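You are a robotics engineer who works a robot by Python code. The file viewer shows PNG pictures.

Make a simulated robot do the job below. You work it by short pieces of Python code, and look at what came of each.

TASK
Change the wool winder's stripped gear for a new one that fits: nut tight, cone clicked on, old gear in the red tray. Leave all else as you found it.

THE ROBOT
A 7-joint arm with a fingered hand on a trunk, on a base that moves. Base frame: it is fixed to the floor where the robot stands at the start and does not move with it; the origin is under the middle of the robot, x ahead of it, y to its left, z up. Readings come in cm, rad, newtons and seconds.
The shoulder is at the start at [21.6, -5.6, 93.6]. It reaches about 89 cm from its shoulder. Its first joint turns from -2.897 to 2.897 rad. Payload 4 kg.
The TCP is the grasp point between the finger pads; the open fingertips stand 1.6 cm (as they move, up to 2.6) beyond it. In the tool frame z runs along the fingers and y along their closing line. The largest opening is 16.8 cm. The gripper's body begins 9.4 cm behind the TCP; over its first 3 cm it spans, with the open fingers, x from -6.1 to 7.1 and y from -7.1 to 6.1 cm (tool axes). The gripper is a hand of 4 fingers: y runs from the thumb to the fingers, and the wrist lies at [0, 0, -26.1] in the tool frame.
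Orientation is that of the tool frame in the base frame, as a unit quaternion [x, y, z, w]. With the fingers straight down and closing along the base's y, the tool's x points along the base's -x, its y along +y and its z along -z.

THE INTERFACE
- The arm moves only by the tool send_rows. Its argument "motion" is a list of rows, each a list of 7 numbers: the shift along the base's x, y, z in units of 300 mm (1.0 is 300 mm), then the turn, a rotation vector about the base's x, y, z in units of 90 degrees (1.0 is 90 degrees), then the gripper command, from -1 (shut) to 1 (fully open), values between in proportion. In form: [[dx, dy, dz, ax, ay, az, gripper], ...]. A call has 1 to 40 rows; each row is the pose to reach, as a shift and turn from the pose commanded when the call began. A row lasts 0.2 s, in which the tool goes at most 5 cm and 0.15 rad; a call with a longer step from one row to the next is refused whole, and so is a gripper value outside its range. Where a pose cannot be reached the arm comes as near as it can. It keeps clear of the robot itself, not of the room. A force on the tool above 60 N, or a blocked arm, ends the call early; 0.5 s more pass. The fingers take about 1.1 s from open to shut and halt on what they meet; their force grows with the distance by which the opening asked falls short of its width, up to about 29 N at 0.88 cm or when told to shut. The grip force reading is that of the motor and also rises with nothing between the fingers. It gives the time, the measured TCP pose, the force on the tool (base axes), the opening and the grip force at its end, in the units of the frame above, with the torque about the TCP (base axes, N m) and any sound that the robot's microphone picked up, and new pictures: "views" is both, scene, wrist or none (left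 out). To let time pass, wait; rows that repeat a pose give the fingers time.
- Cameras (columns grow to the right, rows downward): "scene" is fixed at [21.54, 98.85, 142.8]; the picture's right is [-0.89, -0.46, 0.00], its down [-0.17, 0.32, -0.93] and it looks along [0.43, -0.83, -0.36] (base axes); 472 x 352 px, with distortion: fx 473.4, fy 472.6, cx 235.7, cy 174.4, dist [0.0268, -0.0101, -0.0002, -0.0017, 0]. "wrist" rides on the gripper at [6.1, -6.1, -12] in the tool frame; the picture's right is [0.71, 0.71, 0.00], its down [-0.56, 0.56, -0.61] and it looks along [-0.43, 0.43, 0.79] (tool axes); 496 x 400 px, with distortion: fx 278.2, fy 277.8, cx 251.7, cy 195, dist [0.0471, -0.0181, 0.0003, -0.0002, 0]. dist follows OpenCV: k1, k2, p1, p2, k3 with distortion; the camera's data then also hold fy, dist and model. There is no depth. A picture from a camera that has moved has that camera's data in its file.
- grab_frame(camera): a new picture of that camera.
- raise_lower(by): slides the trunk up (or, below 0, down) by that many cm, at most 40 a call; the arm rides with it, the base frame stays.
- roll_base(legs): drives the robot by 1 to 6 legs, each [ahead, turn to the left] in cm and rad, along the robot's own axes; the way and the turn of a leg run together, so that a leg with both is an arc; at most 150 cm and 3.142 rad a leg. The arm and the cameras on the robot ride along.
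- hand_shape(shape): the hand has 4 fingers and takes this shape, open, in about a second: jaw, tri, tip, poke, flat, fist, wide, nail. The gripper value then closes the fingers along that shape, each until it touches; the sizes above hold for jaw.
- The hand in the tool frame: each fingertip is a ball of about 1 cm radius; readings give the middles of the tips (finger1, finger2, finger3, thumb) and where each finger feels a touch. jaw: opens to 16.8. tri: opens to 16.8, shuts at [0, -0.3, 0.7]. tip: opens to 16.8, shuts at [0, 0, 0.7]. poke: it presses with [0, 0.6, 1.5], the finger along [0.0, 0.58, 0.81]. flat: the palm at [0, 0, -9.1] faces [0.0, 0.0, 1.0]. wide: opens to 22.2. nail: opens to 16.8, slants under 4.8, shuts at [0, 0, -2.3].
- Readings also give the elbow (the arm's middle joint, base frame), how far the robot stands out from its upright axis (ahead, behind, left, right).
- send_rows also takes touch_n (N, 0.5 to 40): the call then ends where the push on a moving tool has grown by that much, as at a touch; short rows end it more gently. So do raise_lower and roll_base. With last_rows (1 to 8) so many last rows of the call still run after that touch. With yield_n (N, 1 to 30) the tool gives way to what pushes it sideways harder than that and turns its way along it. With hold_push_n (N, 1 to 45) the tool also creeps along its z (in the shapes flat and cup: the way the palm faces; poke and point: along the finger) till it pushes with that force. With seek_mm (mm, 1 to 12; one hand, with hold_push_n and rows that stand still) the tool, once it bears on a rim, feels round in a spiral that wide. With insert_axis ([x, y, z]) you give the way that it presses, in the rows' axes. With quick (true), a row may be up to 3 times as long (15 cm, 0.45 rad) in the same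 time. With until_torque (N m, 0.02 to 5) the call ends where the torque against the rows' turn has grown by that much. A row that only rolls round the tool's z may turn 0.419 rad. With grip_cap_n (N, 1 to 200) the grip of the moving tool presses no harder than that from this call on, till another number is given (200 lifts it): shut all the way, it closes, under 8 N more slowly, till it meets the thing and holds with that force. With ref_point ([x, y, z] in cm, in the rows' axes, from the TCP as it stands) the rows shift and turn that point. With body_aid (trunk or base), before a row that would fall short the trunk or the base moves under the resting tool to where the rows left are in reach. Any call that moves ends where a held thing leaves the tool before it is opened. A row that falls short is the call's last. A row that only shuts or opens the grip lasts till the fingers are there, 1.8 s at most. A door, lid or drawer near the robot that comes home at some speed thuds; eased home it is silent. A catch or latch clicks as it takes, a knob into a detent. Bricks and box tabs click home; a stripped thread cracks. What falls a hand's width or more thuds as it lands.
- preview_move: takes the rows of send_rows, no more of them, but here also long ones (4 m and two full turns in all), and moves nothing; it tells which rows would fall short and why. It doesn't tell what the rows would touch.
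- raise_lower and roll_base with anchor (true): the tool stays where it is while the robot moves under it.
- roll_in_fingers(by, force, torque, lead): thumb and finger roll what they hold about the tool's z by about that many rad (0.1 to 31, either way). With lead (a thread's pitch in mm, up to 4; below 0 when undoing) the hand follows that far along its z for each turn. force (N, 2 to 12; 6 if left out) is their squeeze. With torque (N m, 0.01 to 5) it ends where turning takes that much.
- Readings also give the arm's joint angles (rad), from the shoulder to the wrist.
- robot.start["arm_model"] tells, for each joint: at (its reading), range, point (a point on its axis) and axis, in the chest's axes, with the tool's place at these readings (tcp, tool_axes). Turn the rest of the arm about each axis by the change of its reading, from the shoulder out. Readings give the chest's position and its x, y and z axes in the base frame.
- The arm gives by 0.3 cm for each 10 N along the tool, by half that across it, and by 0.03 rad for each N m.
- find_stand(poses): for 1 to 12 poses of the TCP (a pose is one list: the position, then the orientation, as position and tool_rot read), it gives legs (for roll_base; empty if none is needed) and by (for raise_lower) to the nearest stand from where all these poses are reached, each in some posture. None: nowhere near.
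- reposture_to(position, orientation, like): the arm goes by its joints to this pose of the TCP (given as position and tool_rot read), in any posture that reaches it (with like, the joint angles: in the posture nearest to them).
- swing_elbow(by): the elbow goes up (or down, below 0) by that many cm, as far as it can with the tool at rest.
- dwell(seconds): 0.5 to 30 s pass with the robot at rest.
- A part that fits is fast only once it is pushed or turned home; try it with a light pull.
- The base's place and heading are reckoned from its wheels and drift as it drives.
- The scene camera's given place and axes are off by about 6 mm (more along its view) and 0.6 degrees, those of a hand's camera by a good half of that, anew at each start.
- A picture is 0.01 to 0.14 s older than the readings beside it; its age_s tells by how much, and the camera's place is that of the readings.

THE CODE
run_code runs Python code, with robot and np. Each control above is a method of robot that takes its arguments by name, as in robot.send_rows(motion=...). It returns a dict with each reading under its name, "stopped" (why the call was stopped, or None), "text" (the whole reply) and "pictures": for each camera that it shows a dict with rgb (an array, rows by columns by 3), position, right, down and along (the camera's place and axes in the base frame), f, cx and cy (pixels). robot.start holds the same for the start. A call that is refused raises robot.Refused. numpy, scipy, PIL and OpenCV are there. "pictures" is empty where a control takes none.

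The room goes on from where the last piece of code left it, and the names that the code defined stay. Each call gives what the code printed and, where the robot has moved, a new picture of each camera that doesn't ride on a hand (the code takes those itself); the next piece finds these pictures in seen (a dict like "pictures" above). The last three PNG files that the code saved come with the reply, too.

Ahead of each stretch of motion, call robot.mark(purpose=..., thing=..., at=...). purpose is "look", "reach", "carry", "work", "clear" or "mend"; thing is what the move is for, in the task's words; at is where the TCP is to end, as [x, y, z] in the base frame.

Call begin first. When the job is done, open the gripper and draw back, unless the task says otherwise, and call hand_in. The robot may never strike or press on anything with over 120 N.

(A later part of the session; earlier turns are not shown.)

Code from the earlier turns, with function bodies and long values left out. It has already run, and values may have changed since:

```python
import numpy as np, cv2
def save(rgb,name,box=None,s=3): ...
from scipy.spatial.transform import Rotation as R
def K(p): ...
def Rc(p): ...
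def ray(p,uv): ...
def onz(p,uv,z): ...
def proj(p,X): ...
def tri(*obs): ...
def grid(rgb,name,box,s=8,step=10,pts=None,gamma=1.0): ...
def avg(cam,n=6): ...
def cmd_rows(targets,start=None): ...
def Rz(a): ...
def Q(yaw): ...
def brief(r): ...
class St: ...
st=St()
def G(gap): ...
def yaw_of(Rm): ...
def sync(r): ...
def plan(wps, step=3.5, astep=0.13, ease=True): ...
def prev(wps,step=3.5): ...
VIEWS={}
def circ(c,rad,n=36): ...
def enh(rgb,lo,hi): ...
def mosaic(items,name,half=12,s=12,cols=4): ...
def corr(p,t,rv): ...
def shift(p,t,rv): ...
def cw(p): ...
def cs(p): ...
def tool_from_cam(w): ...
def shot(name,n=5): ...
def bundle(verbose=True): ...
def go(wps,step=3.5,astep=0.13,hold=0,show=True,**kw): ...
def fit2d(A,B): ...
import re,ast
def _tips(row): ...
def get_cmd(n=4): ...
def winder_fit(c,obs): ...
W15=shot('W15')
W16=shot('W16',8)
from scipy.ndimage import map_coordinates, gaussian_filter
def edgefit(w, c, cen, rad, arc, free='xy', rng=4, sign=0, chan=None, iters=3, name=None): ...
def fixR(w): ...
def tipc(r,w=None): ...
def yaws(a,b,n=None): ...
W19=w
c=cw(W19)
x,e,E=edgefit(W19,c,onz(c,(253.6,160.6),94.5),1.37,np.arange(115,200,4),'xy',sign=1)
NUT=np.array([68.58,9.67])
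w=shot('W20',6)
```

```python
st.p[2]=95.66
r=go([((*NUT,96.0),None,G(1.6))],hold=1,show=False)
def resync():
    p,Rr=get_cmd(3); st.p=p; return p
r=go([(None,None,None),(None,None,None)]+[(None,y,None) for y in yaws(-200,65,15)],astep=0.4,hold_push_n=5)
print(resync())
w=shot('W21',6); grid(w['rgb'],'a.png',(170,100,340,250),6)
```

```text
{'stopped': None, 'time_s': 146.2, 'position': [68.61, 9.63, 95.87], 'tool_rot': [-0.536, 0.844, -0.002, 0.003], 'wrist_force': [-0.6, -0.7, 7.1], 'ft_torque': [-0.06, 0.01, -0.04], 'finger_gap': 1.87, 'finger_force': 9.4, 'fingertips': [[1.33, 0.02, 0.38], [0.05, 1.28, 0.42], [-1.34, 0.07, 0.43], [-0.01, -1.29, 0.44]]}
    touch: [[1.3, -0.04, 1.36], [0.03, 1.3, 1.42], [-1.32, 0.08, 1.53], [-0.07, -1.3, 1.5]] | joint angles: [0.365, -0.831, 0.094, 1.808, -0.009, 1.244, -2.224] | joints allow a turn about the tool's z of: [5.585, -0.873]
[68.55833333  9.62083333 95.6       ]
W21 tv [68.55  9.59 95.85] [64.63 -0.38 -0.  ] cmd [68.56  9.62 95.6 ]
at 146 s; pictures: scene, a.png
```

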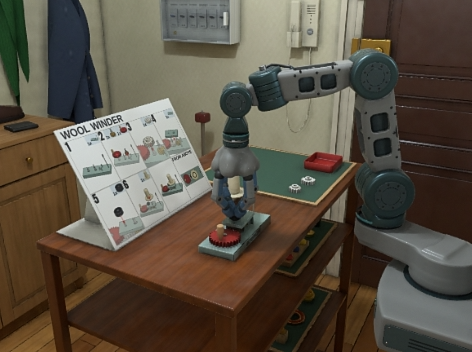

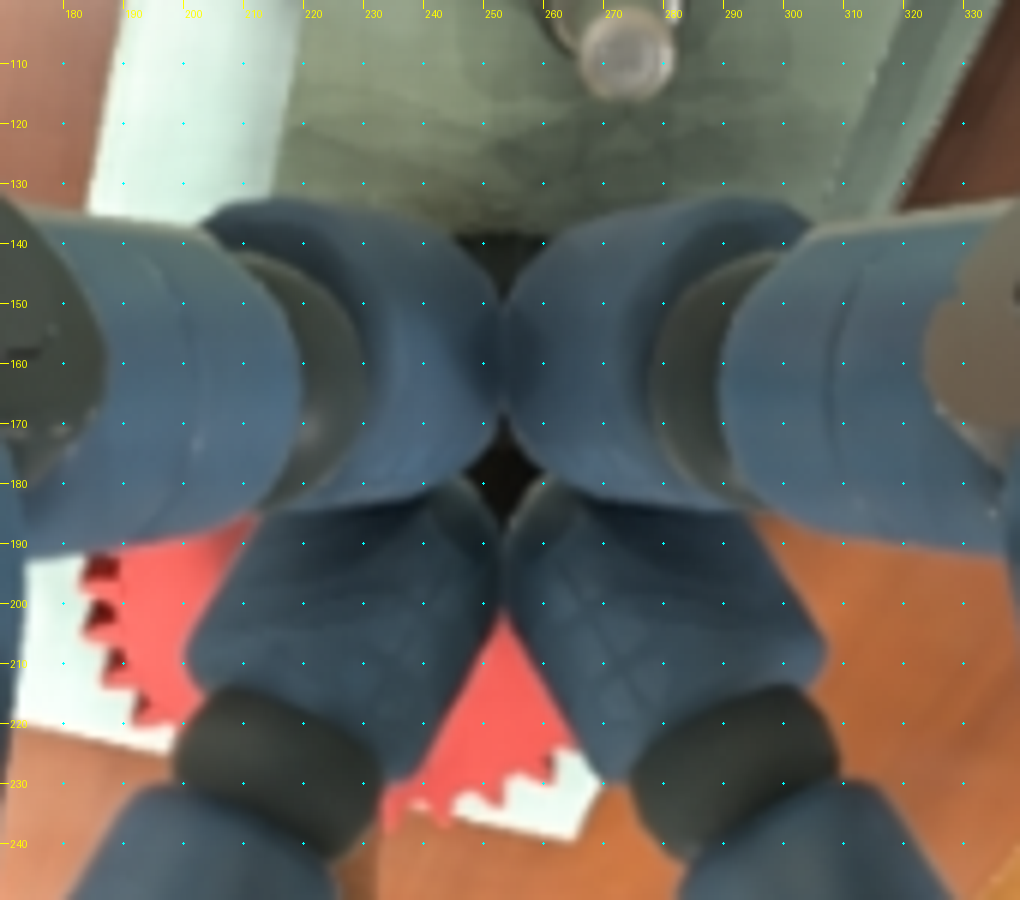

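```python
r=go([((*NUT,96.7),None,G(2.1))]+[(None,y,None) for y in yaws(65,-200)],astep=0.4,hold=1)
w=shot('W22',8)
def nutmeas(w,z0=94.43,show=None):
    c=cw(w); yw=yaw_of(w['Rv'])[0]; far=45+yw
    x,e,E=edgefit(w,c,(*NUTC,z0),1.375,np.arange(far-32,far+33,3),'z',sign=1,rng=5)
    return x[2],e
NUTC=np.array([68.66,9.71])
print(nutmeas(W19),nutmeas(w))
save(enh(np.hstack([W19['rgb'][110:200,205:305],w['rgb'][110:200,205:305]]),0,160),'a.png',None,6)
```

```text
{'stopped': None, 'time_s': 149.5, 'position': [68.64, 9.72, 96.71], 'tool_rot': [0.984, -0.178, 0.001, -0.001], 'wrist_force': [0.1, -0.5, 0.6], 'ft_torque': [0.04, 0.01, -0.02], 'finger_gap': 2.13, 'finger_force': 0.0, 'fingertips': [[2.03, -0.03, 0.69], [0.02, 1.96, 0.64], [-1.96, 0.01, 0.74], [-0.04, -1.95, 0.63]]}
    joint angles: [-0.237, 0.052, -0.051, 1.946, -0.012, 1.253, 2.126] | joints allow a turn about the tool's z of: [1.047, -5.411]
W22 tv [68.67  9.9  96.67] [ 1.5947e+02 -2.2000e-01  1.3000e-01] cmd [68.58  9.67 96.7 ]
(np.float64(94.26241202001538), np.float64(0.10443047210935952)) (np.float64(94.47313338937123), np.float64(0.19898116717685693))
at 150 s; pictures: scene, a.png
```

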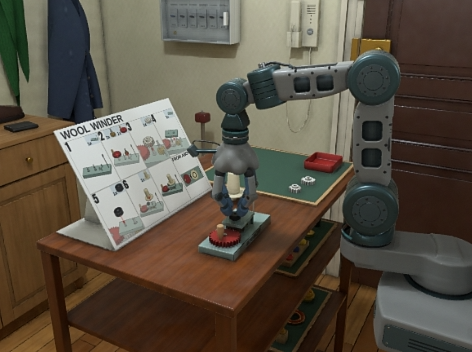

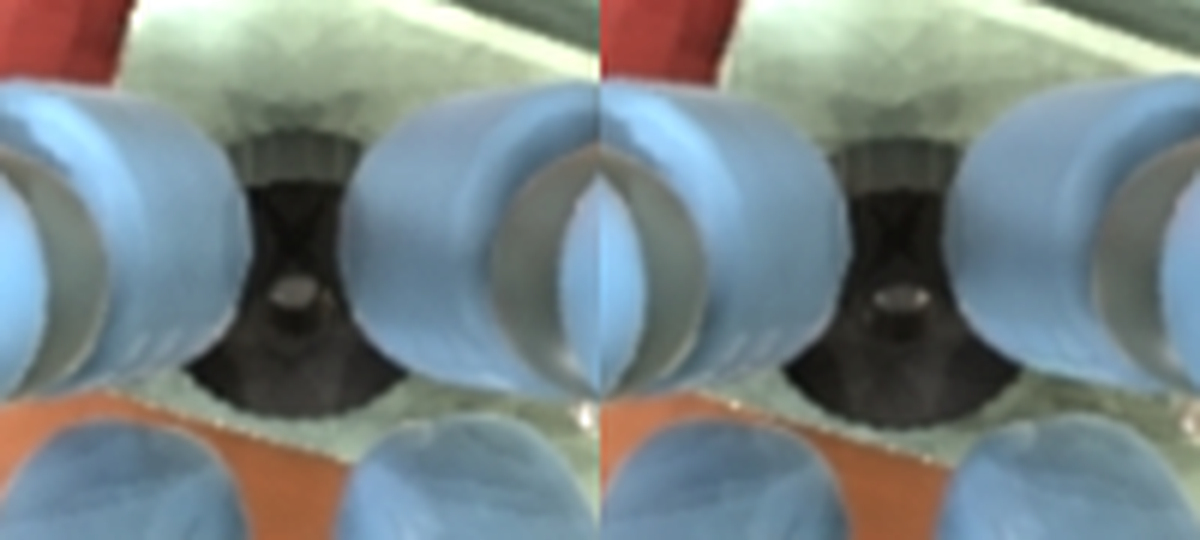

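```python
def stroke(zt,a=-200,b=65,push=5,**kw):
    go([((*NUT,zt+1.4),None,None)],step=0.5,show=False)
    r=go([(None,None,None)]*2+[(None,y,None) for y in yaws(a,b,14)],astep=0.41,hold_push_n=push,**kw)
    print('cmd',resync().round(2)); return r
r=stroke(94.47)
w=shot('W23',6); 
r=go([((*NUT,96.9),None,None)]+[(None,y,None) for y in yaws(65,-200)],astep=0.4,hold=1)
w=shot('W24',8); print(nutmeas(w,94.6))
save(enh(np.hstack([VIEWS['W23']['rgb'][110:200,205:305],w['rgb'][110:200,205:305]]),0,160),'a.png',None,6)
```

```text
{'stopped': None, 'time_s': 154.0, 'position': [68.61, 9.64, 95.72], 'tool_rot': [-0.536, 0.844, -0.002, 0.002], 'wrist_force': [-0.7, -2.1, 6.8], 'ft_torque': [-0.02, 0.03, -0.02], 'finger_gap': 2.06, 'finger_force': 0.0, 'fingertips': [[2.15, 0.05, 0.79], [0.02, 1.99, 0.62], [-1.96, 0.01, 0.74], [-0.04, -1.95, 0.63]]}
    touch: [[1.4, -0.14, 1.07], [0.09, 1.34, 1.12], [-1.28, 0.08, 1.09], [-0.14, -1.39, 1.19]] | joint angles: [0.339, -0.799, 0.087, 1.824, -0.005, 1.236, -2.236] | joints allow a turn about the tool's z of: [5.585, -0.873]
cmd [68.59  9.69 95.47]
W23 tv [68.59  9.66 95.63] [ 6.494e+01 -2.200e-01 -6.000e-02] cmd [68.59  9.69 95.47]
{'stopped': None, 'time_s': 157.2, 'position': [68.62, 9.59, 97.02], 'tool_rot': [0.985, -0.175, 0.002, -0.003], 'wrist_force': [0.4, 0.0, -0.3], 'ft_torque': [0.01, -0.03, 0.01], 'finger_gap': 2.06, 'finger_force': 0.0, 'fingertips': [[2.09, -0.04, 0.72], [0.02, 1.99, 0.62], [-1.94, 0.02, 0.66], [-0.04, -1.95, 0.63]]}
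    joint angles: [-0.297, 0.145, -0.052, 1.937, -0.017, 1.262, 2.093] | joints allow a turn about the tool's z of: [1.047, -5.411]
W24 tv [68.53  9.67 96.94] [159.86  -0.16   0.26] cmd [68.58  9.67 96.9 ]
(np.float64(94.80316301976927), np.float64(0.32964373662475344))
at 157 s; pictures: scene, a.png
```

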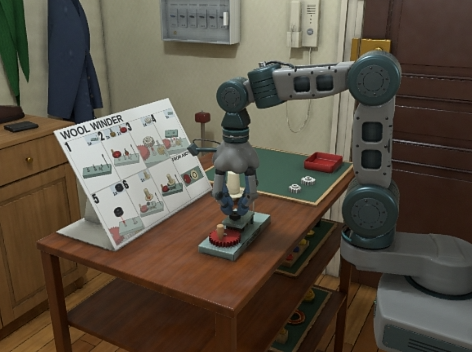

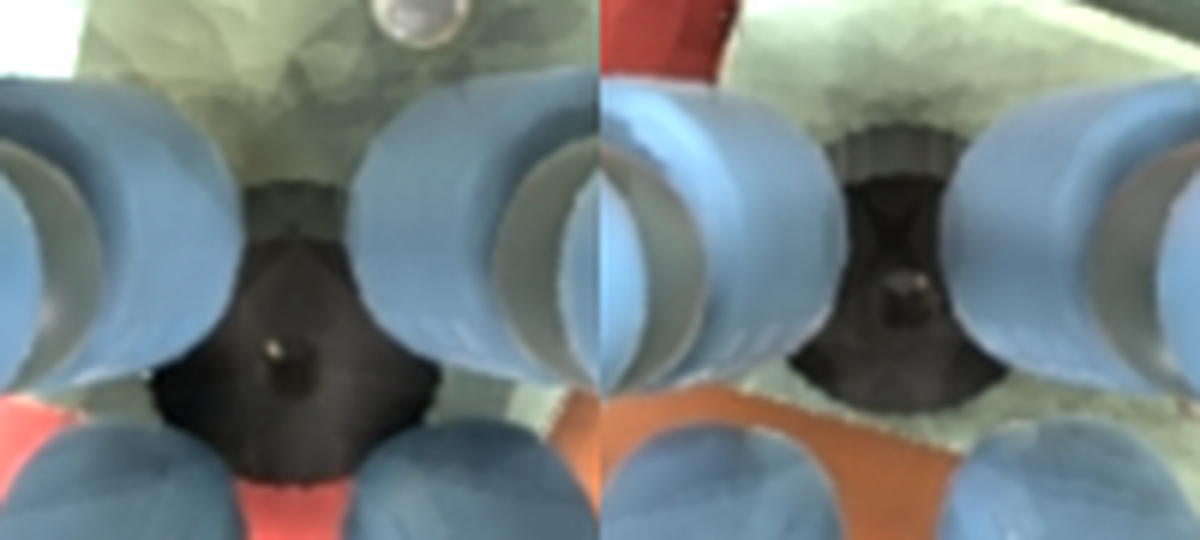

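```python
def lineedge(w,p0,p1,rng=4,n=15,chan=(1,1,1),sign=0):
    g=w['rgb'].astype(float)@np.array(chan,float); p0=np.array(p0,float);p1=np.array(p1,float)
    d=(p1-p0)/np.linalg.norm(p1-p0); nn=np.array([-d[1],d[0]]); P=p0+np.linspace(0,1,n)[:,None]*(p1-p0)
    ts=np.arange(-rng,rng+.01,0.1); S=np.array([map_coordinates(g,[P[:,1]+t*nn[1],P[:,0]+t*nn[0]],order=3) for t in ts]); D=np.gradient(S,axis=0); D=np.abs(D) if sign==0 else D*sign
    return P+nn*ts[D.argmax(0)][:,None]
for n in ('W19','W22','W24'):
    w=VIEWS[n]; c=cw(w)
    E=lineedge(w,(232,179),(258,185),chan=(1,-1,0),sign=1); X=np.array([onz(c,e,92.8) for e in E]); k=np.polyfit(X[:,1]-9.7,X[:,0],1)
    print(n,'plate edge x at y=9.7',k.round(3),'nut z',np.round(nutmeas(w,94.5),3))
save(np.hstack([VIEWS[n]['rgb'][60:260,170:340] for n in ('W19','W22','W24')]),'a.png',None,3)
```

```text
W19 plate edge x at y=9.7 [-0.07  66.045] nut z [94.262  0.1  ]
W22 plate edge x at y=9.7 [-5.600e-02  6.597e+01] nut z [94.473  0.199]
W24 plate edge x at y=9.7 [-0.094 65.81 ] nut z [94.802  0.33 ]
at 157 s; pictures: a.png
```

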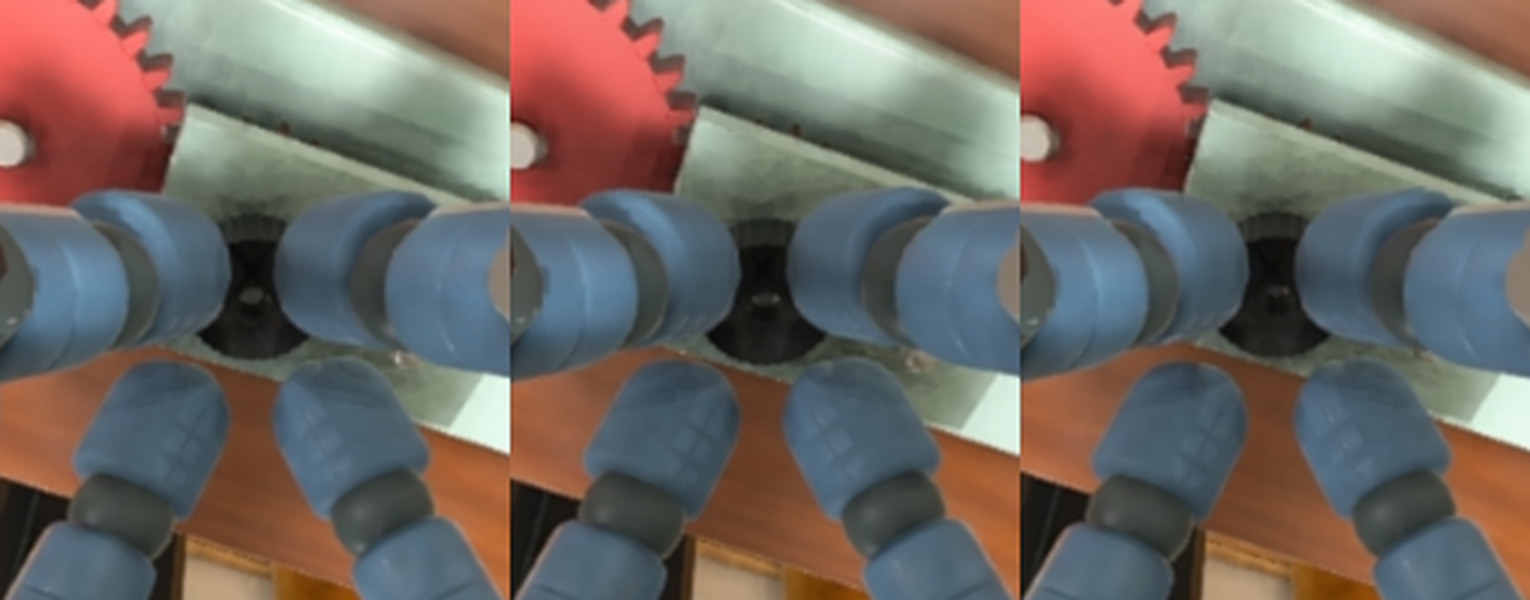

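```python
LOG=[]
def nut_top(r):
    t=[q for q in r.get('touch',[]) if q is not None and not isinstance(q,str)]
    return t
print(VIEWS['W15']['tv'],[ (z,proj(cw(W15),(68.62-1.375,9.7,z)).round(1)) for z in (92.8,93,94.3,94.4)])
def stroke(zt,a,b,push=5,**kw):
    go([((*NUT,zt+1.35),None,None)],step=0.6,show=False)
    r=go([(None,None,None)]*1+[(None,y,None) for y in yaws(a,b,int(np.ceil(abs(b-a)/22)))],astep=0.41,hold_push_n=push,show=False,**kw)
    p=resync(); m=re.search(r'touch: (.*)',r['text'])
    print(r['stopped'],'cmd z %.2f'%p[2],'+F %.2f'%(p[2]+0.03*r['wrist_force'][2]),r['position'],r['wrist_force'],r['ft_torque'],r['finger_gap'],m and m.group(1),re.findall(r'heard.*',r['text']))
    return r
def rewind(zt,b,a):
    return go([((*NUT,zt+2.0),None,None)]+[(None,y,None) for y in yaws(b,a,int(np.ceil(abs(b-a)/22)))],astep=0.41,show=False)
r=stroke(94.55,-200,85); rewind(94.7,85,-225)
r=stroke(94.67,-225,85)
w=shot('W25',6); save(enh(w['rgb'][90:230,180:330],0,160),'a.png',None,6)
```

```text
[68.53764824  8.87614869 90.10990646] [(92.8, array([274.8, 195.4])), (93, array([275.2, 198.3])), (94.3, array([277.9, 219.8])), (94.4, array([278.2, 221.6]))]
None cmd z 95.53 +F 95.68 [68.53, 9.55, 95.67] [-0.1, 1.2, 4.8] [0.05, 0.02, 0.0] 2.35 [[1.35, -0.13, 1.01], [0.09, 1.39, 0.98], [-1.34, 0.04, 1.02], [-0.09, -1.28, 1.03]] []
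None cmd z 95.73 +F 95.88 [68.51, 9.54, 95.79] [2.0, -0.3, 4.8] [0.03, -0.06, 0.01] 2.16 [[1.31, -0.16, 1.23], -, [-1.39, 0.03, 1.21], [-0.14, -1.39, 1.11]] []
W25 tv [68.65  9.64 95.74] [ 1.111e+02 -2.300e-01 -1.000e-02] cmd [68.5   9.6  95.73]
at 164 s; pictures: scene, a.png
```

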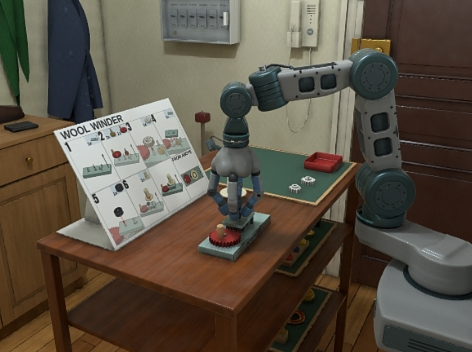

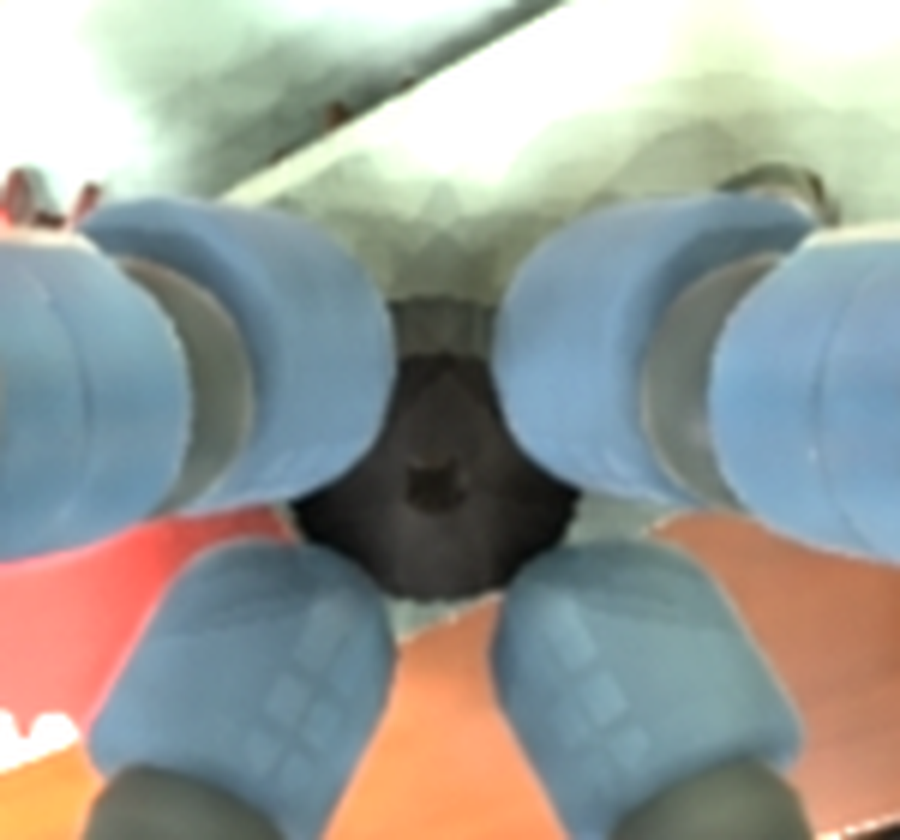

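```python
print(st.last['text'])
p_,R_=get_cmd(); print(p_,yaw_of(R_),yaw_of(st.R))
```

```text
time_s: 164.5
position: [68.51, 9.54, 95.79]
tool_rot: [0.825, -0.565, 0.001, 0.0]
wrist_force: [2.0, -0.3, 4.8]
ft_torque: [0.03, -0.06, 0.01]
finger_gap: 2.16
finger_force: 0.1
shape: jaw
fingertips: [[2.06, 0.03, 0.8], [-0.07, 1.92, 0.71], [-1.99, -0.01, 0.7], [0.05, -2.01, 0.55]]
touch: [[1.31, -0.16, 1.23], -, [-1.39, 0.03, 1.21], [-0.14, -1.39, 1.11]]
joint angles: [0.382, -0.855, 0.101, 1.801, -0.009, 1.244, -3.028]
elbow: [44.58, -3.38, 126.97]
out of reach, approached as far as the arm can: row 3 (row 3: joint 7 at its end (1 is at the shoulder); short by 0.0 cm and 0.157 rad)
joints allow a turn about the tool's z of: [6.283, 0.0]
trunk travel left (down, up): [-49.8, 9.2]
robot x, y, heading: [17.41, -0.02, 0.0]
stands out: [61.4, 25.8, 26.7, 26.7]
chest position: [16.65, 0.03, 101.51]
chest axes: [[0.9999, 0.0006, 0.0103], [-0.0006, 1.0, 0.0], [-0.0103, 0.0, 0.9999]]
[68.496875  9.590625 95.725   ] [111.78509037   0.54670342  -1.20313015] [85.  0. -0.]
at 164 s; pictures: scene
```

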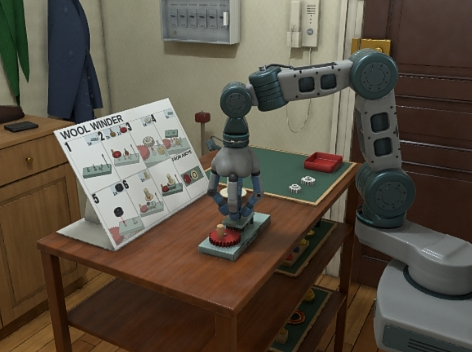

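```python
st.R=Q(111.2)
def chk(r,what):
    bad=r['stopped'] or ('out of reach' in r['text'])
    if bad: print('!!',what,r['text']); raise RuntimeError(what)
def rewind(zt,b,a):
    ys=yaws(b,a,int(np.ceil(abs(b-a)/22)))
    r=go([(None,None,G(2.9)),((*NUT,zt+1.9),None,None)]+[(None,y,G(2.9) if i<len(ys)-4 else G(2.1)) for i,y in enumerate(ys)],astep=0.41,show=False); chk(r,'rewind')
    print('rewound to',yaw_of(R.from_quat(r['tool_rot'])).round(1),r['position'],r['finger_gap']); return r
r=rewind(94.67,111.2,-220)
r=stroke(94.67,-220,80); chk(r,'stroke')
w=shot('W26',6); save(enh(w['rgb'][90:230,180:330],0,160),'a.png',None,6)
```

```text
rewound to [ 1.394e+02 -3.000e-01  1.000e-01] [68.47, 9.52, 96.52] 2.07
None cmd z 95.60 +F 95.77 [68.56, 9.62, 95.83] [0.5, -0.1, 5.8] [0.01, 0.0, -0.01] 2.07 [[1.33, -0.11, 1.04], [0.15, 1.24, 1.06], [-1.3, 0.04, 1.01], [-0.12, -1.3, 0.97]] []
W26 tv [68.73  9.49 95.74] [ 7.981e+01 -4.900e-01  2.000e-02] cmd [68.6   9.63 95.6 ]
at 174 s; pictures: scene, a.png
```

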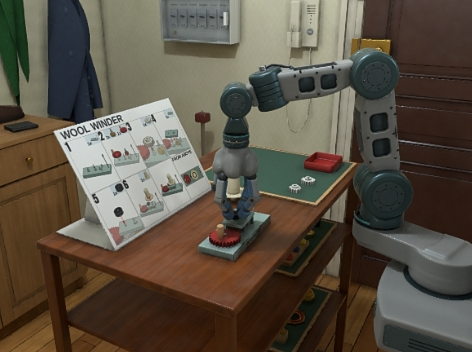

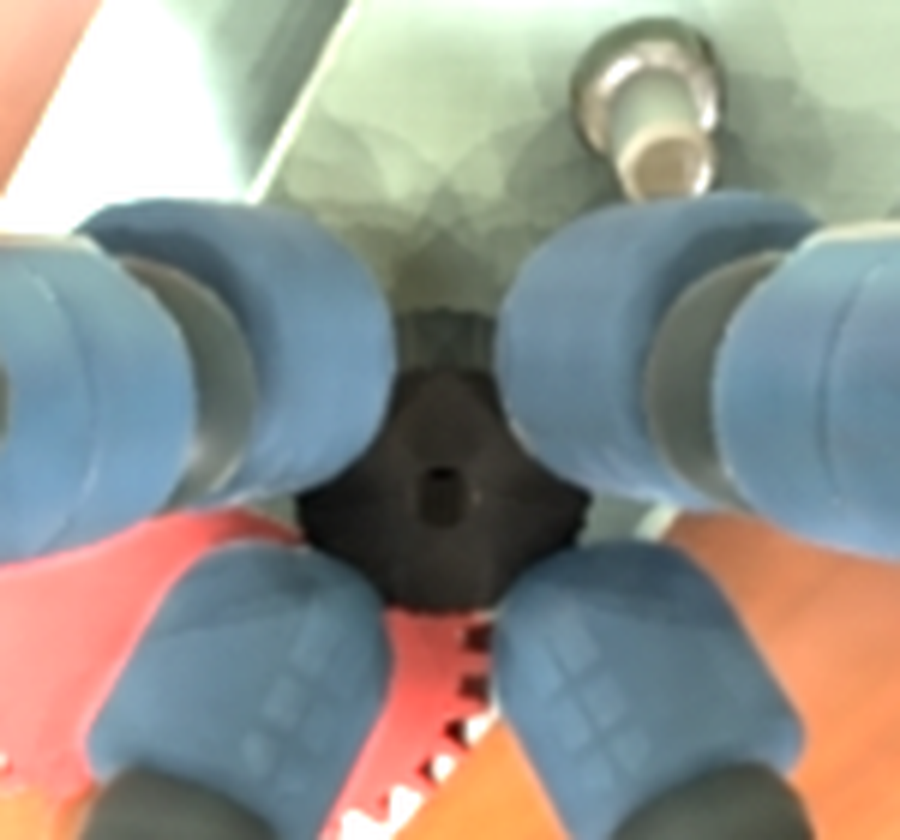

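```python
r=go([((*NUT,95.72),None,-1)],hold=1,grip_cap_n=10)
r=go([((*NUT,95.92),None,None)],hold=2)
w=shot('W27',6); save(enh(w['rgb'][90:230,180:330],0,160),'a.png',None,6)
```

```text
{'stopped': None, 'time_s': 174.3, 'position': [68.58, 9.64, 95.86], 'tool_rot': [-0.639, 0.769, -0.003, 0.003], 'wrist_force': [0.4, -2.0, 2.7], 'ft_torque': [-0.01, 0.02, -0.05], 'finger_gap': 2.14, 'finger_force': 5.0, 'fingertips': [[1.88, 0.03, 0.58], [0.05, 1.9, 0.61], [-1.87, 0.04, 0.56], [0.01, -1.91, 0.65]]}
    touch: [[1.26, -0.09, 1.09], [0.15, 1.36, 0.96], [-1.24, 0.11, 0.99], [-0.06, -1.33, 0.96]] | joint angles: [0.314, -0.77, 0.072, 1.838, 0.0, 1.234, -2.503] | joints allow a turn about the tool's z of: [5.934, -0.524]
{'stopped': None, 'time_s': 175.0, 'position': [68.55, 9.59, 95.91], 'tool_rot': [-0.639, 0.769, -0.003, 0.003], 'wrist_force': [1.4, -0.7, 0.7], 'ft_torque': [-0.06, -0.01, -0.03], 'finger_gap': 2.06, 'finger_force': 4.6, 'fingertips': [[1.88, 0.03, 0.58], [0.05, 1.9, 0.61], [-1.87, 0.04, 0.56], [0.01, -1.91, 0.65]]}
    mean force: [1.82, -1.13, 0.78] | touch: [[1.25, 0.0, 1.13], [0.08, 1.32, 1.05], [-1.28, 0.05, 1.06], [-0.06, -1.37, 1.14]] | joint angles: [0.314, -0.77, 0.07, 1.838, 0.0, 1.236, -2.501] | joints allow a turn about the tool's z of: [5.934, -0.524]
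W27 tv [68.65  9.68 95.81] [79.5  -0.35 -0.  ] cmd [68.58  9.67 95.92]
at 175 s; pictures: scene, a.png
```

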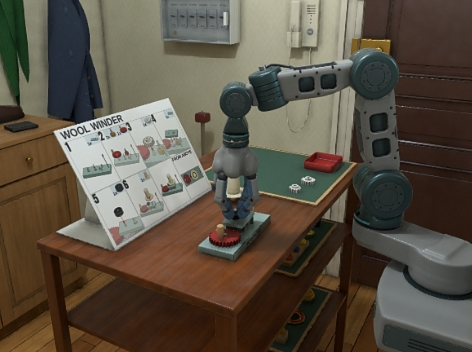

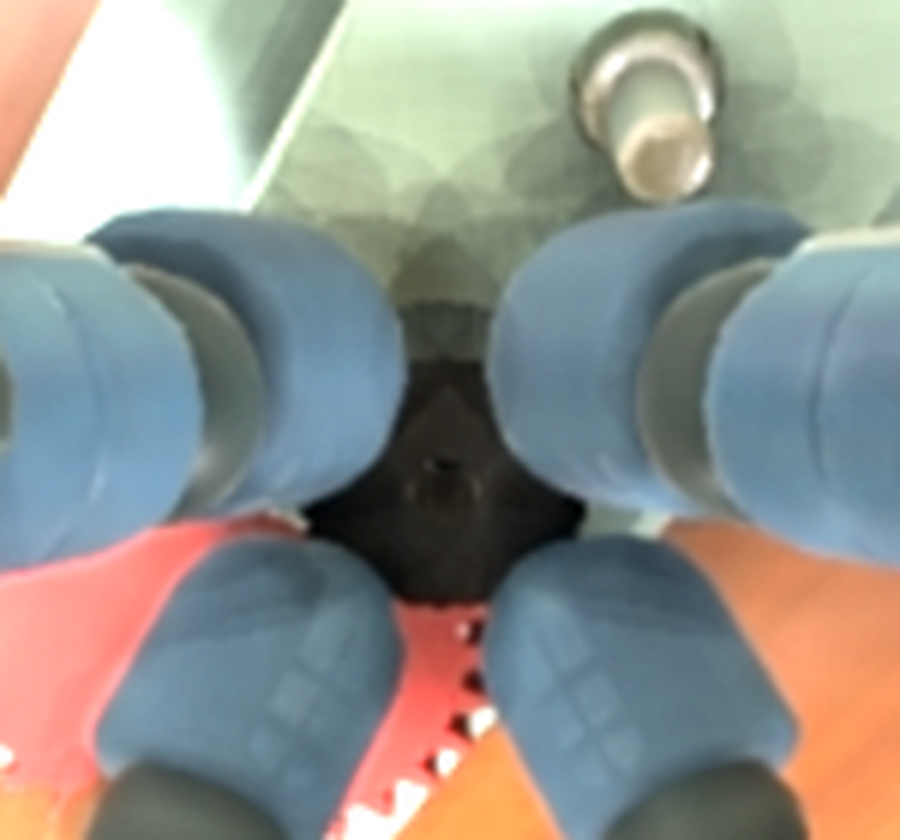

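```python
st.R=Q(79.7)
r=rewind(94.76,79.7,-222)
r=stroke(94.76,-222,48); chk(r,'stroke')
def pulltest(zt):
    r=go([(None,None,G(3.1)),((*NUT,zt+0.35),None,None)],step=0.4,show=False); chk(r,'down')
    r=go([(None,None,-1)],hold=1,grip_cap_n=12,show=False); print('grip',r['position'],r['wrist_force'],r['finger_gap'],r['finger_force'],re.findall(r'touch: .*',r['text']))
    w0=shot('Wp0',4)
    r=go([((*NUT,zt+0.65),None,None)],step=0.15,hold=2)
    w=shot('Wp1',4); save(enh(np.hstack([w0['rgb'][90:230,180:330],w['rgb'][90:230,180:330]]),0,180),'a.png',None,4); return r
r=pulltest(94.86)
```

```text
rewound to [137.5  -0.3   0.4] [68.66, 9.67, 96.48] 2.27
None cmd z 95.68 +F 95.78 [68.54, 9.6, 95.82] [1.0, 0.5, 3.1] [0.03, -0.01, -0.01] 2.13 [[1.28, -0.19, 0.93], [0.16, 1.26, 0.96], [-1.3, 0.08, 1.03], [-0.02, -1.28, 0.96]] []
grip [68.62, 9.62, 95.21] [0.8, -0.3, -0.3] 2.23 12.4 ['touch: [[1.33, -0.04, 0.59], [0.04, 1.29, 0.65], [-1.26, 0.01, 0.66], [0.01, -1.19, 0.56]]']
Wp0 tv [68.58  9.72 95.17] [48.08 -0.37 -0.23] cmd [68.58  9.67 95.21]
{'stopped': None, 'time_s': 187.6, 'position': [68.64, 9.71, 95.59], 'tool_rot': [-0.408, 0.913, -0.004, 0.002], 'wrist_force': [1.0, -1.2, -0.6], 'ft_torque': [-0.02, -0.03, 0.01], 'finger_gap': 2.23, 'finger_force': 12.0, 'fingertips': [[1.92, -0.01, 0.61], [-0.03, 2.02, 0.66], [-1.86, 0.04, 0.55], [-0.01, -1.88, 0.63]]}
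    mean force: [0.73, -1.31, -0.3] | touch: [[1.33, -0.01, 0.62], [0.02, 1.31, 0.62], [-1.33, -0.02, 0.55], [0.05, -1.2, 0.61]] | joint angles: [0.229, -0.658, 0.042, 1.885, 0.01, 1.22, -1.99] | joints allow a turn about the tool's z of: [5.411, -1.047]
Wp1 tv [68.58  9.6  95.5 ] [48.09 -0.37 -0.28] cmd [68.58  9.67 95.51]
at 188 s; pictures: scene, a.png
```

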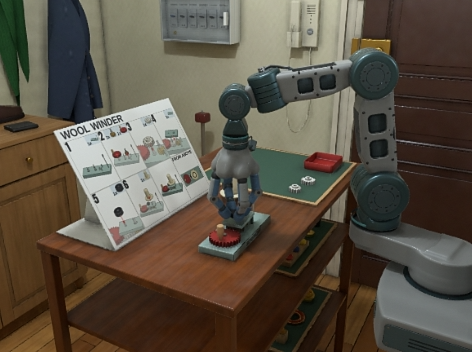

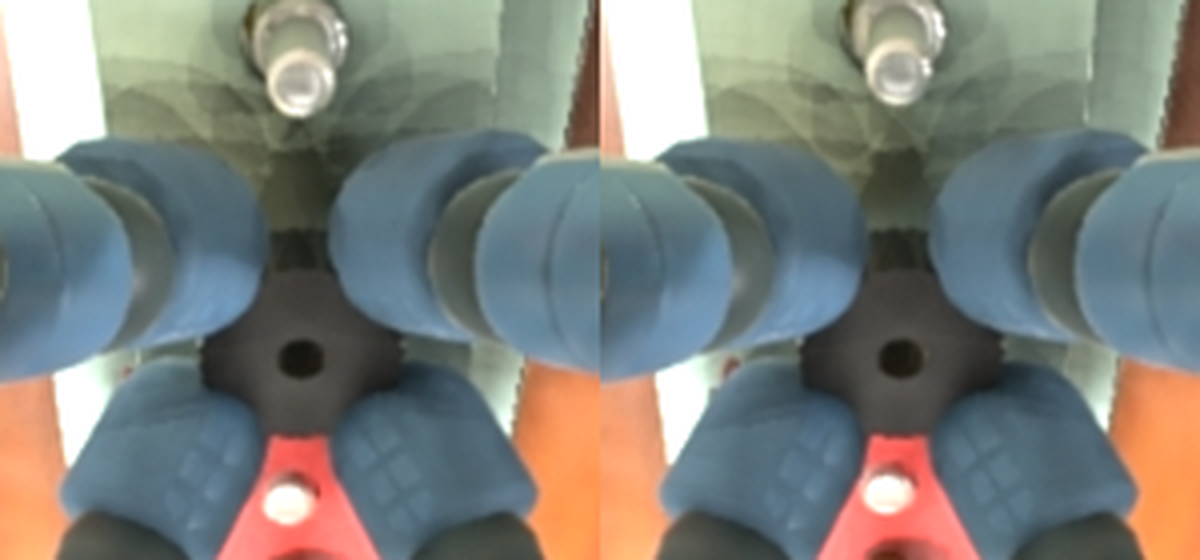

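```python
NUT_GRIP=dict(cmd=np.array([*NUT,95.21]),yaw=48,top=94.82)
robot.mark(purpose='carry',thing='nut',at=[79,15,89.8])
r=go([((*NUT,97.5),None,None)],step=0.8,show=False); chk(r,'lift')
w=shot('W28',6); s=avg('scene',8)
save(w['rgb'][60:260,150:360],'a.png',None,4); grid(enh(s['rgb'],0,170),'b.png',(205,185,270,240),14)
```

```text
W28 tv [68.77  9.71 97.48] [ 4.765e+01 -1.200e-01  3.000e-02] cmd [68.58  9.67 97.5 ]
at 189 s; pictures: scene, a.png, b.png
```

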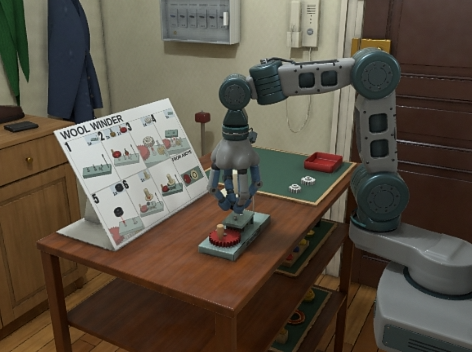

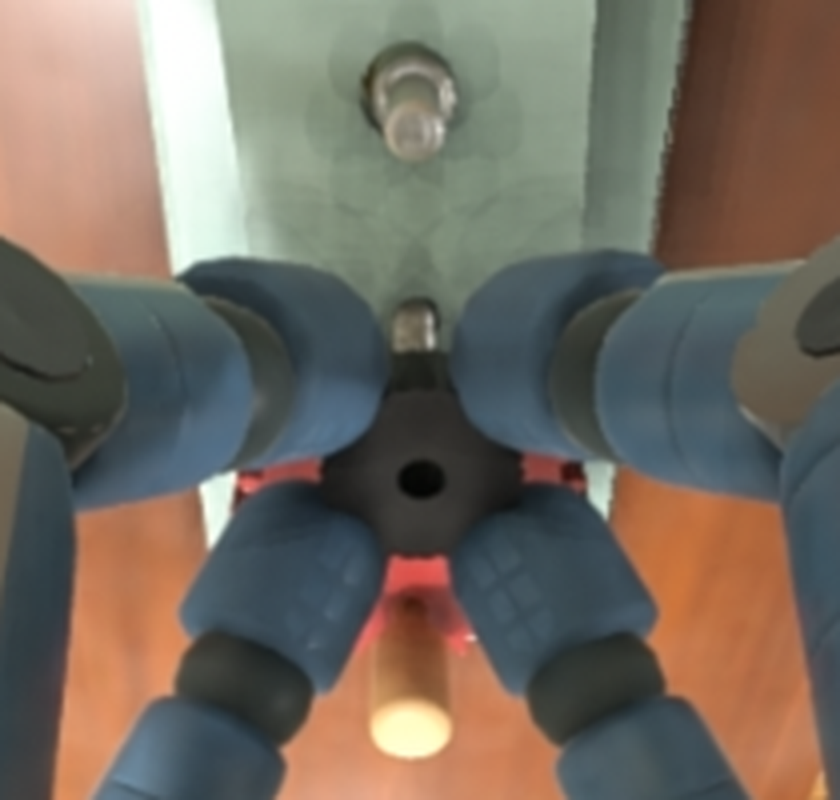

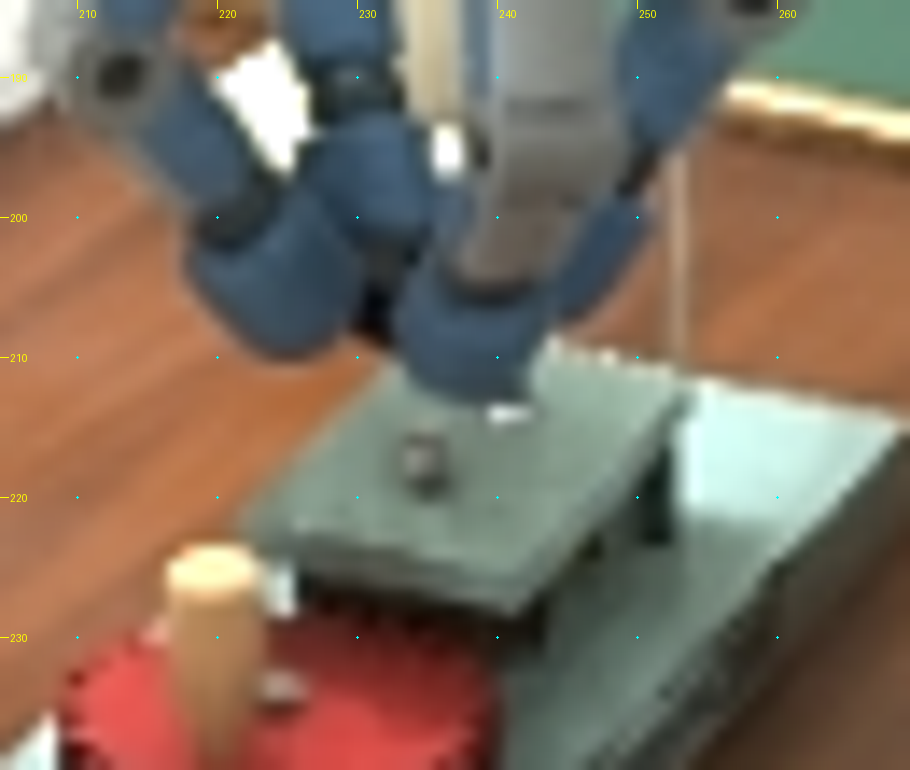

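```python
r=go([((72,11,98),None,None),((77,14,95.5),None,None),((79,15,92.5),None,None),((79,15,90.6),None,None)],step=2.6,show=False); chk(r,'carry')
r=go([((79,15,89.2),None,None)],step=0.15,touch_n=3)
w=shot('W29',6); save(w['rgb'][90:250,170:340],'a.png',None,4)
```

```text
{'stopped': "stopped in row 9: the force on the tool changed by as much as was asked; the commanded pose now lies on the row's line, as far along as the tool got", 'time_s': 193.0, 'position': [79.03, 15.1, 89.81], 'tool_rot': [-0.405, 0.914, 0.0, 0.002], 'wrist_force': [-1.3, 0.1, 1.8], 'ft_torque': [-0.02, 0.02, -0.01], 'finger_gap': 2.29, 'finger_force': 11.9, 'fingertips': [[1.92, -0.01, 0.61], [-0.03, 2.02, 0.66], [-1.86, 0.04, 0.55], [-0.01, -1.88, 0.63]]}
    touch: [[1.26, -0.03, 0.58], [0.01, 1.3, 0.55], [-1.31, 0.08, 0.58], [0.0, -1.34, 0.58]] | joint angles: [0.112, -0.508, 0.494, 1.475, -0.012, 1.18, -1.995] | joints allow a turn about the tool's z of: [5.236, -1.047] | stopped in row 9: the force on the tool changed by as much as was asked; the commanded pose now lies on the row's line, as far along as the tool got
W29 tv [79.12 15.04 89.68] [ 4.768e+01 -2.300e-01  1.000e-02] cmd [79.   15.   89.81]
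at 193 s; pictures: scene, a.png
```

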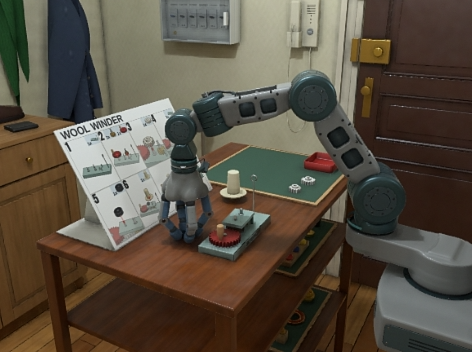

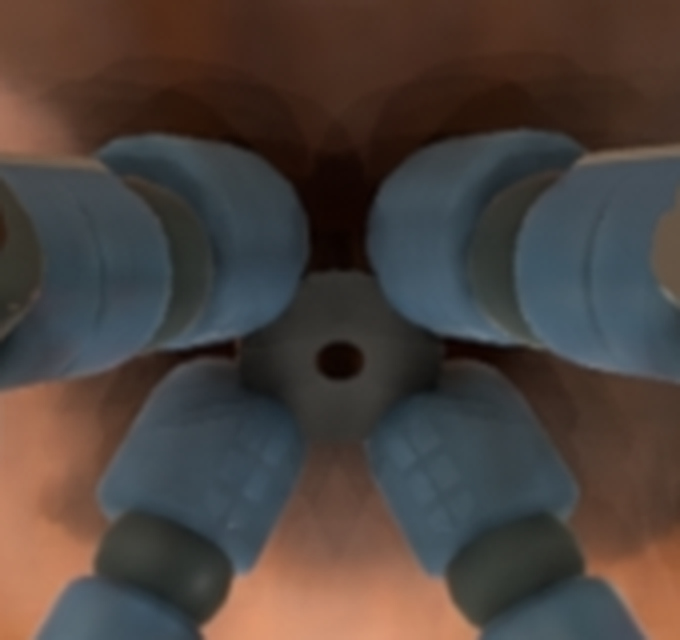

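```python
st.p[2]=89.75
NUT_PARK=st.p.copy()
robot.mark(purpose='clear',thing='nut',at=[79,15,93])
r=go([(None,None,G(2.8)),(None,None,G(3.4)),(None,None,G(4))],hold=1,show=False)
w=shot('W30',6); save(np.hstack([VIEWS['W29']['rgb'][90:250,170:340],w['rgb'][90:250,170:340]]),'b.png',None,3)
robot.mark(purpose='reach',thing='cover plate',at=[68.7,7.9,93.2])
r=go([((79,15,93.5),None,None),((76,13,98),30,G(6)),((71,9.5,100),-15,G(8.5)),((68.7,8,99.5),-42,G(10.3))],step=3,astep=0.14,hold=2)
w=shot('W31',8); grid(w['rgb'],'a.png',(130,50,400,230),4)
```

```text
W30 tv [79.09 15.03 89.67] [ 4.768e+01 -2.300e-01  2.000e-02] cmd [79.   15.   89.75]
{'stopped': None, 'time_s': 198.5, 'position': [68.6, 8.0, 99.57], 'tool_rot': [0.36, 0.933, -0.001, 0.001], 'wrist_force': [-0.1, 0.2, -0.6], 'ft_torque': [-0.02, 0.01, -0.01], 'finger_gap': 10.25, 'finger_force': 0.0, 'fingertips': [[6.05, 0.01, 0.67], [-0.04, 6.04, 0.78], [-6.09, -0.02, 0.67], [0.0, -6.11, 0.75]]}
    mean force: [-0.16, -0.09, 0.02] | joint angles: [0.031, -0.312, -0.051, 1.848, 0.002, 1.358, -0.553] | joints allow a turn about the tool's z of: [3.84, -2.618]
W31 tv [68.52  8.04 99.48] [-42.25   0.21  -0.29] cmd [68.7  8.  99.5]
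at 198 s; pictures: scene, b.png, a.png
```

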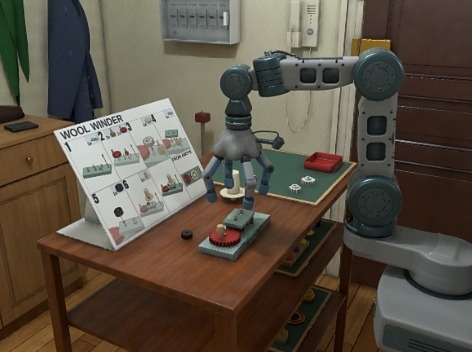

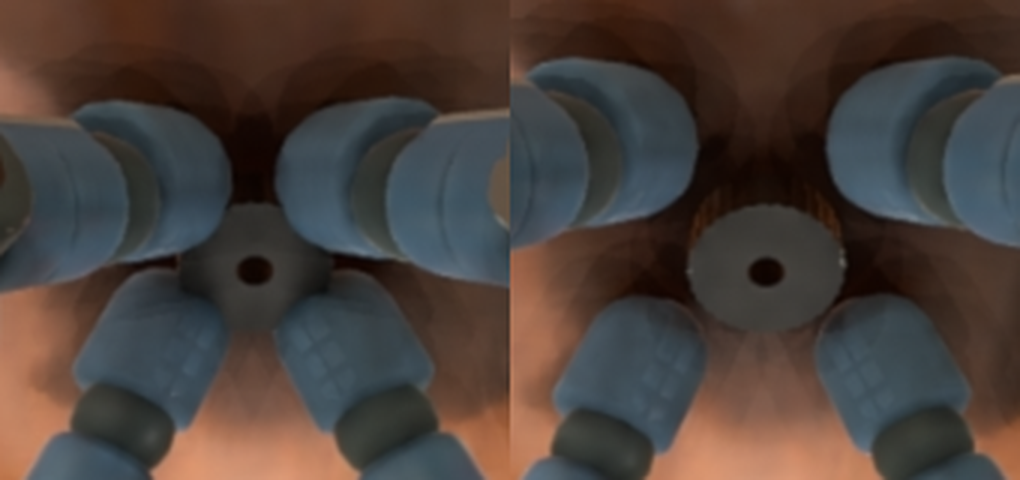

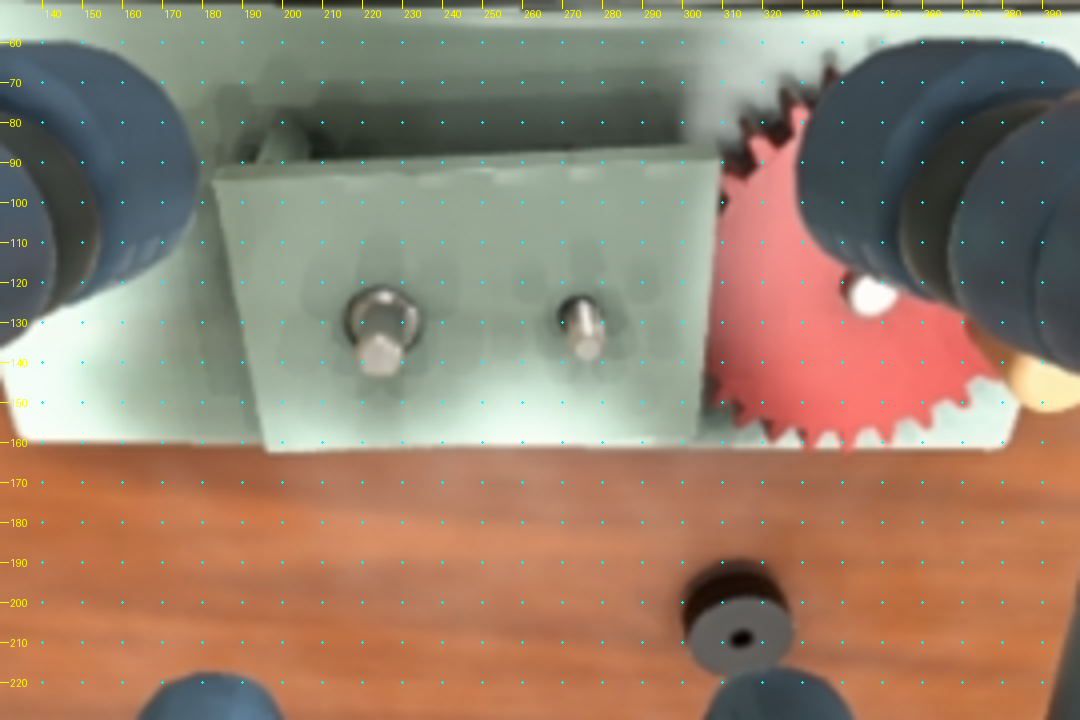

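```python
W31=w; c=cw(w)
grid(w['rgb'],'a.png',(175,78,320,170),8)
zp=92.8
PL=np.array([onz(c,uv,zp) for uv in [(183.3,95),(309.5,89.5),(303.5,158.5),(196,162.3)]]); print(PL.round(2),PL.mean(0))
d=(PL[1]-PL[0]+PL[2]-PL[3])/2; print('len',np.linalg.norm(d),'ang',np.degrees(np.arctan2(-d[0],d[1])),'wid',np.linalg.norm(PL[3]-PL[0]),np.linalg.norm(PL[2]-PL[1]))
print('holes',onz(c,(225.3,130),zp),onz(c,(274.3,128.5),zp),'tops',onz(c,(224.3,138.8),94.2),[onz(c,(276.3,135.7),z).round(2) for z in (93.6,93.8,94)],'pin',onz(c,(347.7,123.3),91.7))
E=lineedge(w,(140,160),(185,160),chan=(-1,2,1),sign=-1);E2=lineedge(w,(350,161),(378,161.3),chan=(-1,2,1),sign=-1);X=np.array([onz(c,e,89.8) for e in np.vstack([E,E2])]);print('base edge angle',np.degrees(-np.arctan(np.polyfit(X[:,1],X[:,0],1)[0])))
```

```text
[[66.39  3.37 92.8 ]
 [65.64 11.65 92.8 ]
 [70.83 12.13 92.8 ]
 [71.54  3.81 92.8 ]] [68.59771468  7.7431513  92.8       ]
len 8.33553815180354 ang 5.037278630995292 wid 5.172558331898824 5.210853163921006
holes [68.72818677  6.11192169 92.8       ] [68.45102609  9.62551133 92.8       ] tops [68.716918    6.13510586 94.2       ] [array([68.62,  9.73, 93.6 ]), array([68.52,  9.7 , 93.8 ]), array([68.42,  9.67, 94.  ])] pin [68.30804072 15.21111831 91.7       ]
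base edge angle 2.072646611512952
at 198 s; pictures: a.png
```

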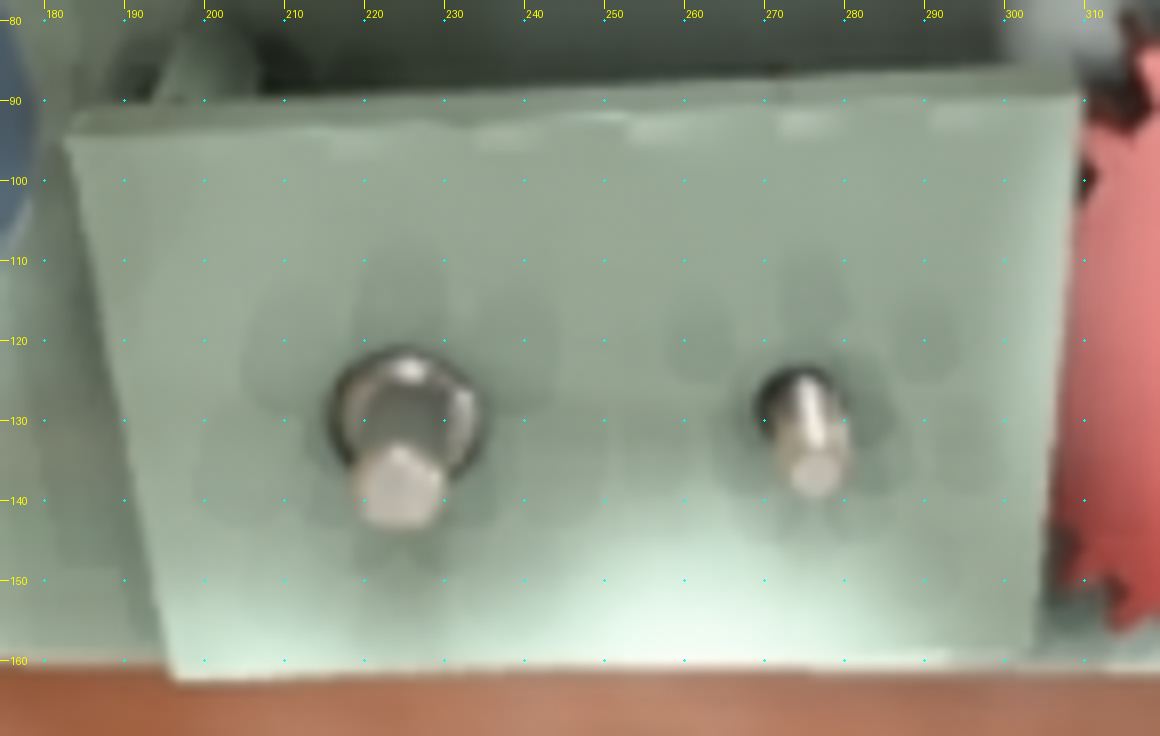

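```python
PLC=np.array([68.67,7.73])
robot.mark(purpose='reach',thing='cover plate',at=[*PLC,93.15])
r=go([((*PLC,95),-40,G(9.8))],step=2.3,show=False)
r=go([((*PLC,93.15),None,None)],step=0.45,touch_n=4); chk(r,'down')
r=go([(None,None,G(6.5))],hold=1,grip_cap_n=12)
w=shot('W32',6); save(w['rgb'],'a.png',None,2)
```

```text
{'stopped': None, 'time_s': 200.7, 'position': [68.69, 7.69, 93.19], 'tool_rot': [0.346, 0.938, -0.004, 0.001], 'wrist_force': [-1.0, 0.1, 0.4], 'ft_torque': [-0.02, 0.02, 0.01], 'finger_gap': 9.75, 'finger_force': 0.0, 'fingertips': [[5.77, 0.05, 0.69], [-0.04, 5.81, 0.73], [-5.86, 0.06, 0.66], [0.06, -5.82, 0.65]]}
    joint angles: [0.047, -0.332, 0.0, 2.018, 0.003, 1.138, -0.585] | joints allow a turn about the tool's z of: [3.84, -2.618]
{'stopped': None, 'time_s': 201.9, 'position': [68.69, 7.69, 93.18], 'tool_rot': [0.346, 0.938, -0.004, 0.001], 'wrist_force': [0.3, 0.2, 0.6], 'ft_torque': [0.01, -0.01, 0.01], 'finger_gap': 7.6, 'finger_force': 12.2, 'fingertips': [[4.71, -0.02, 0.6], [0.02, 4.63, 0.57], [-4.76, -0.01, 0.53], [0.03, -4.61, 0.55]]}
    mean force: [0.23, 0.07, -0.19] | touch: [[4.17, 0.53, 0.54], [0.52, 4.15, 0.61], [-4.19, -0.46, 0.61], [-0.52, -4.03, 0.5]] | joint angles: [0.047, -0.332, 0.0, 2.018, 0.003, 1.136, -0.585] | joints allow a turn about the tool's z of: [3.84, -2.618]
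W32 tv [68.7   7.77 93.22] [-40.42   0.14  -0.23] cmd [68.67  7.73 93.15]
at 202 s; pictures: scene, a.png
```

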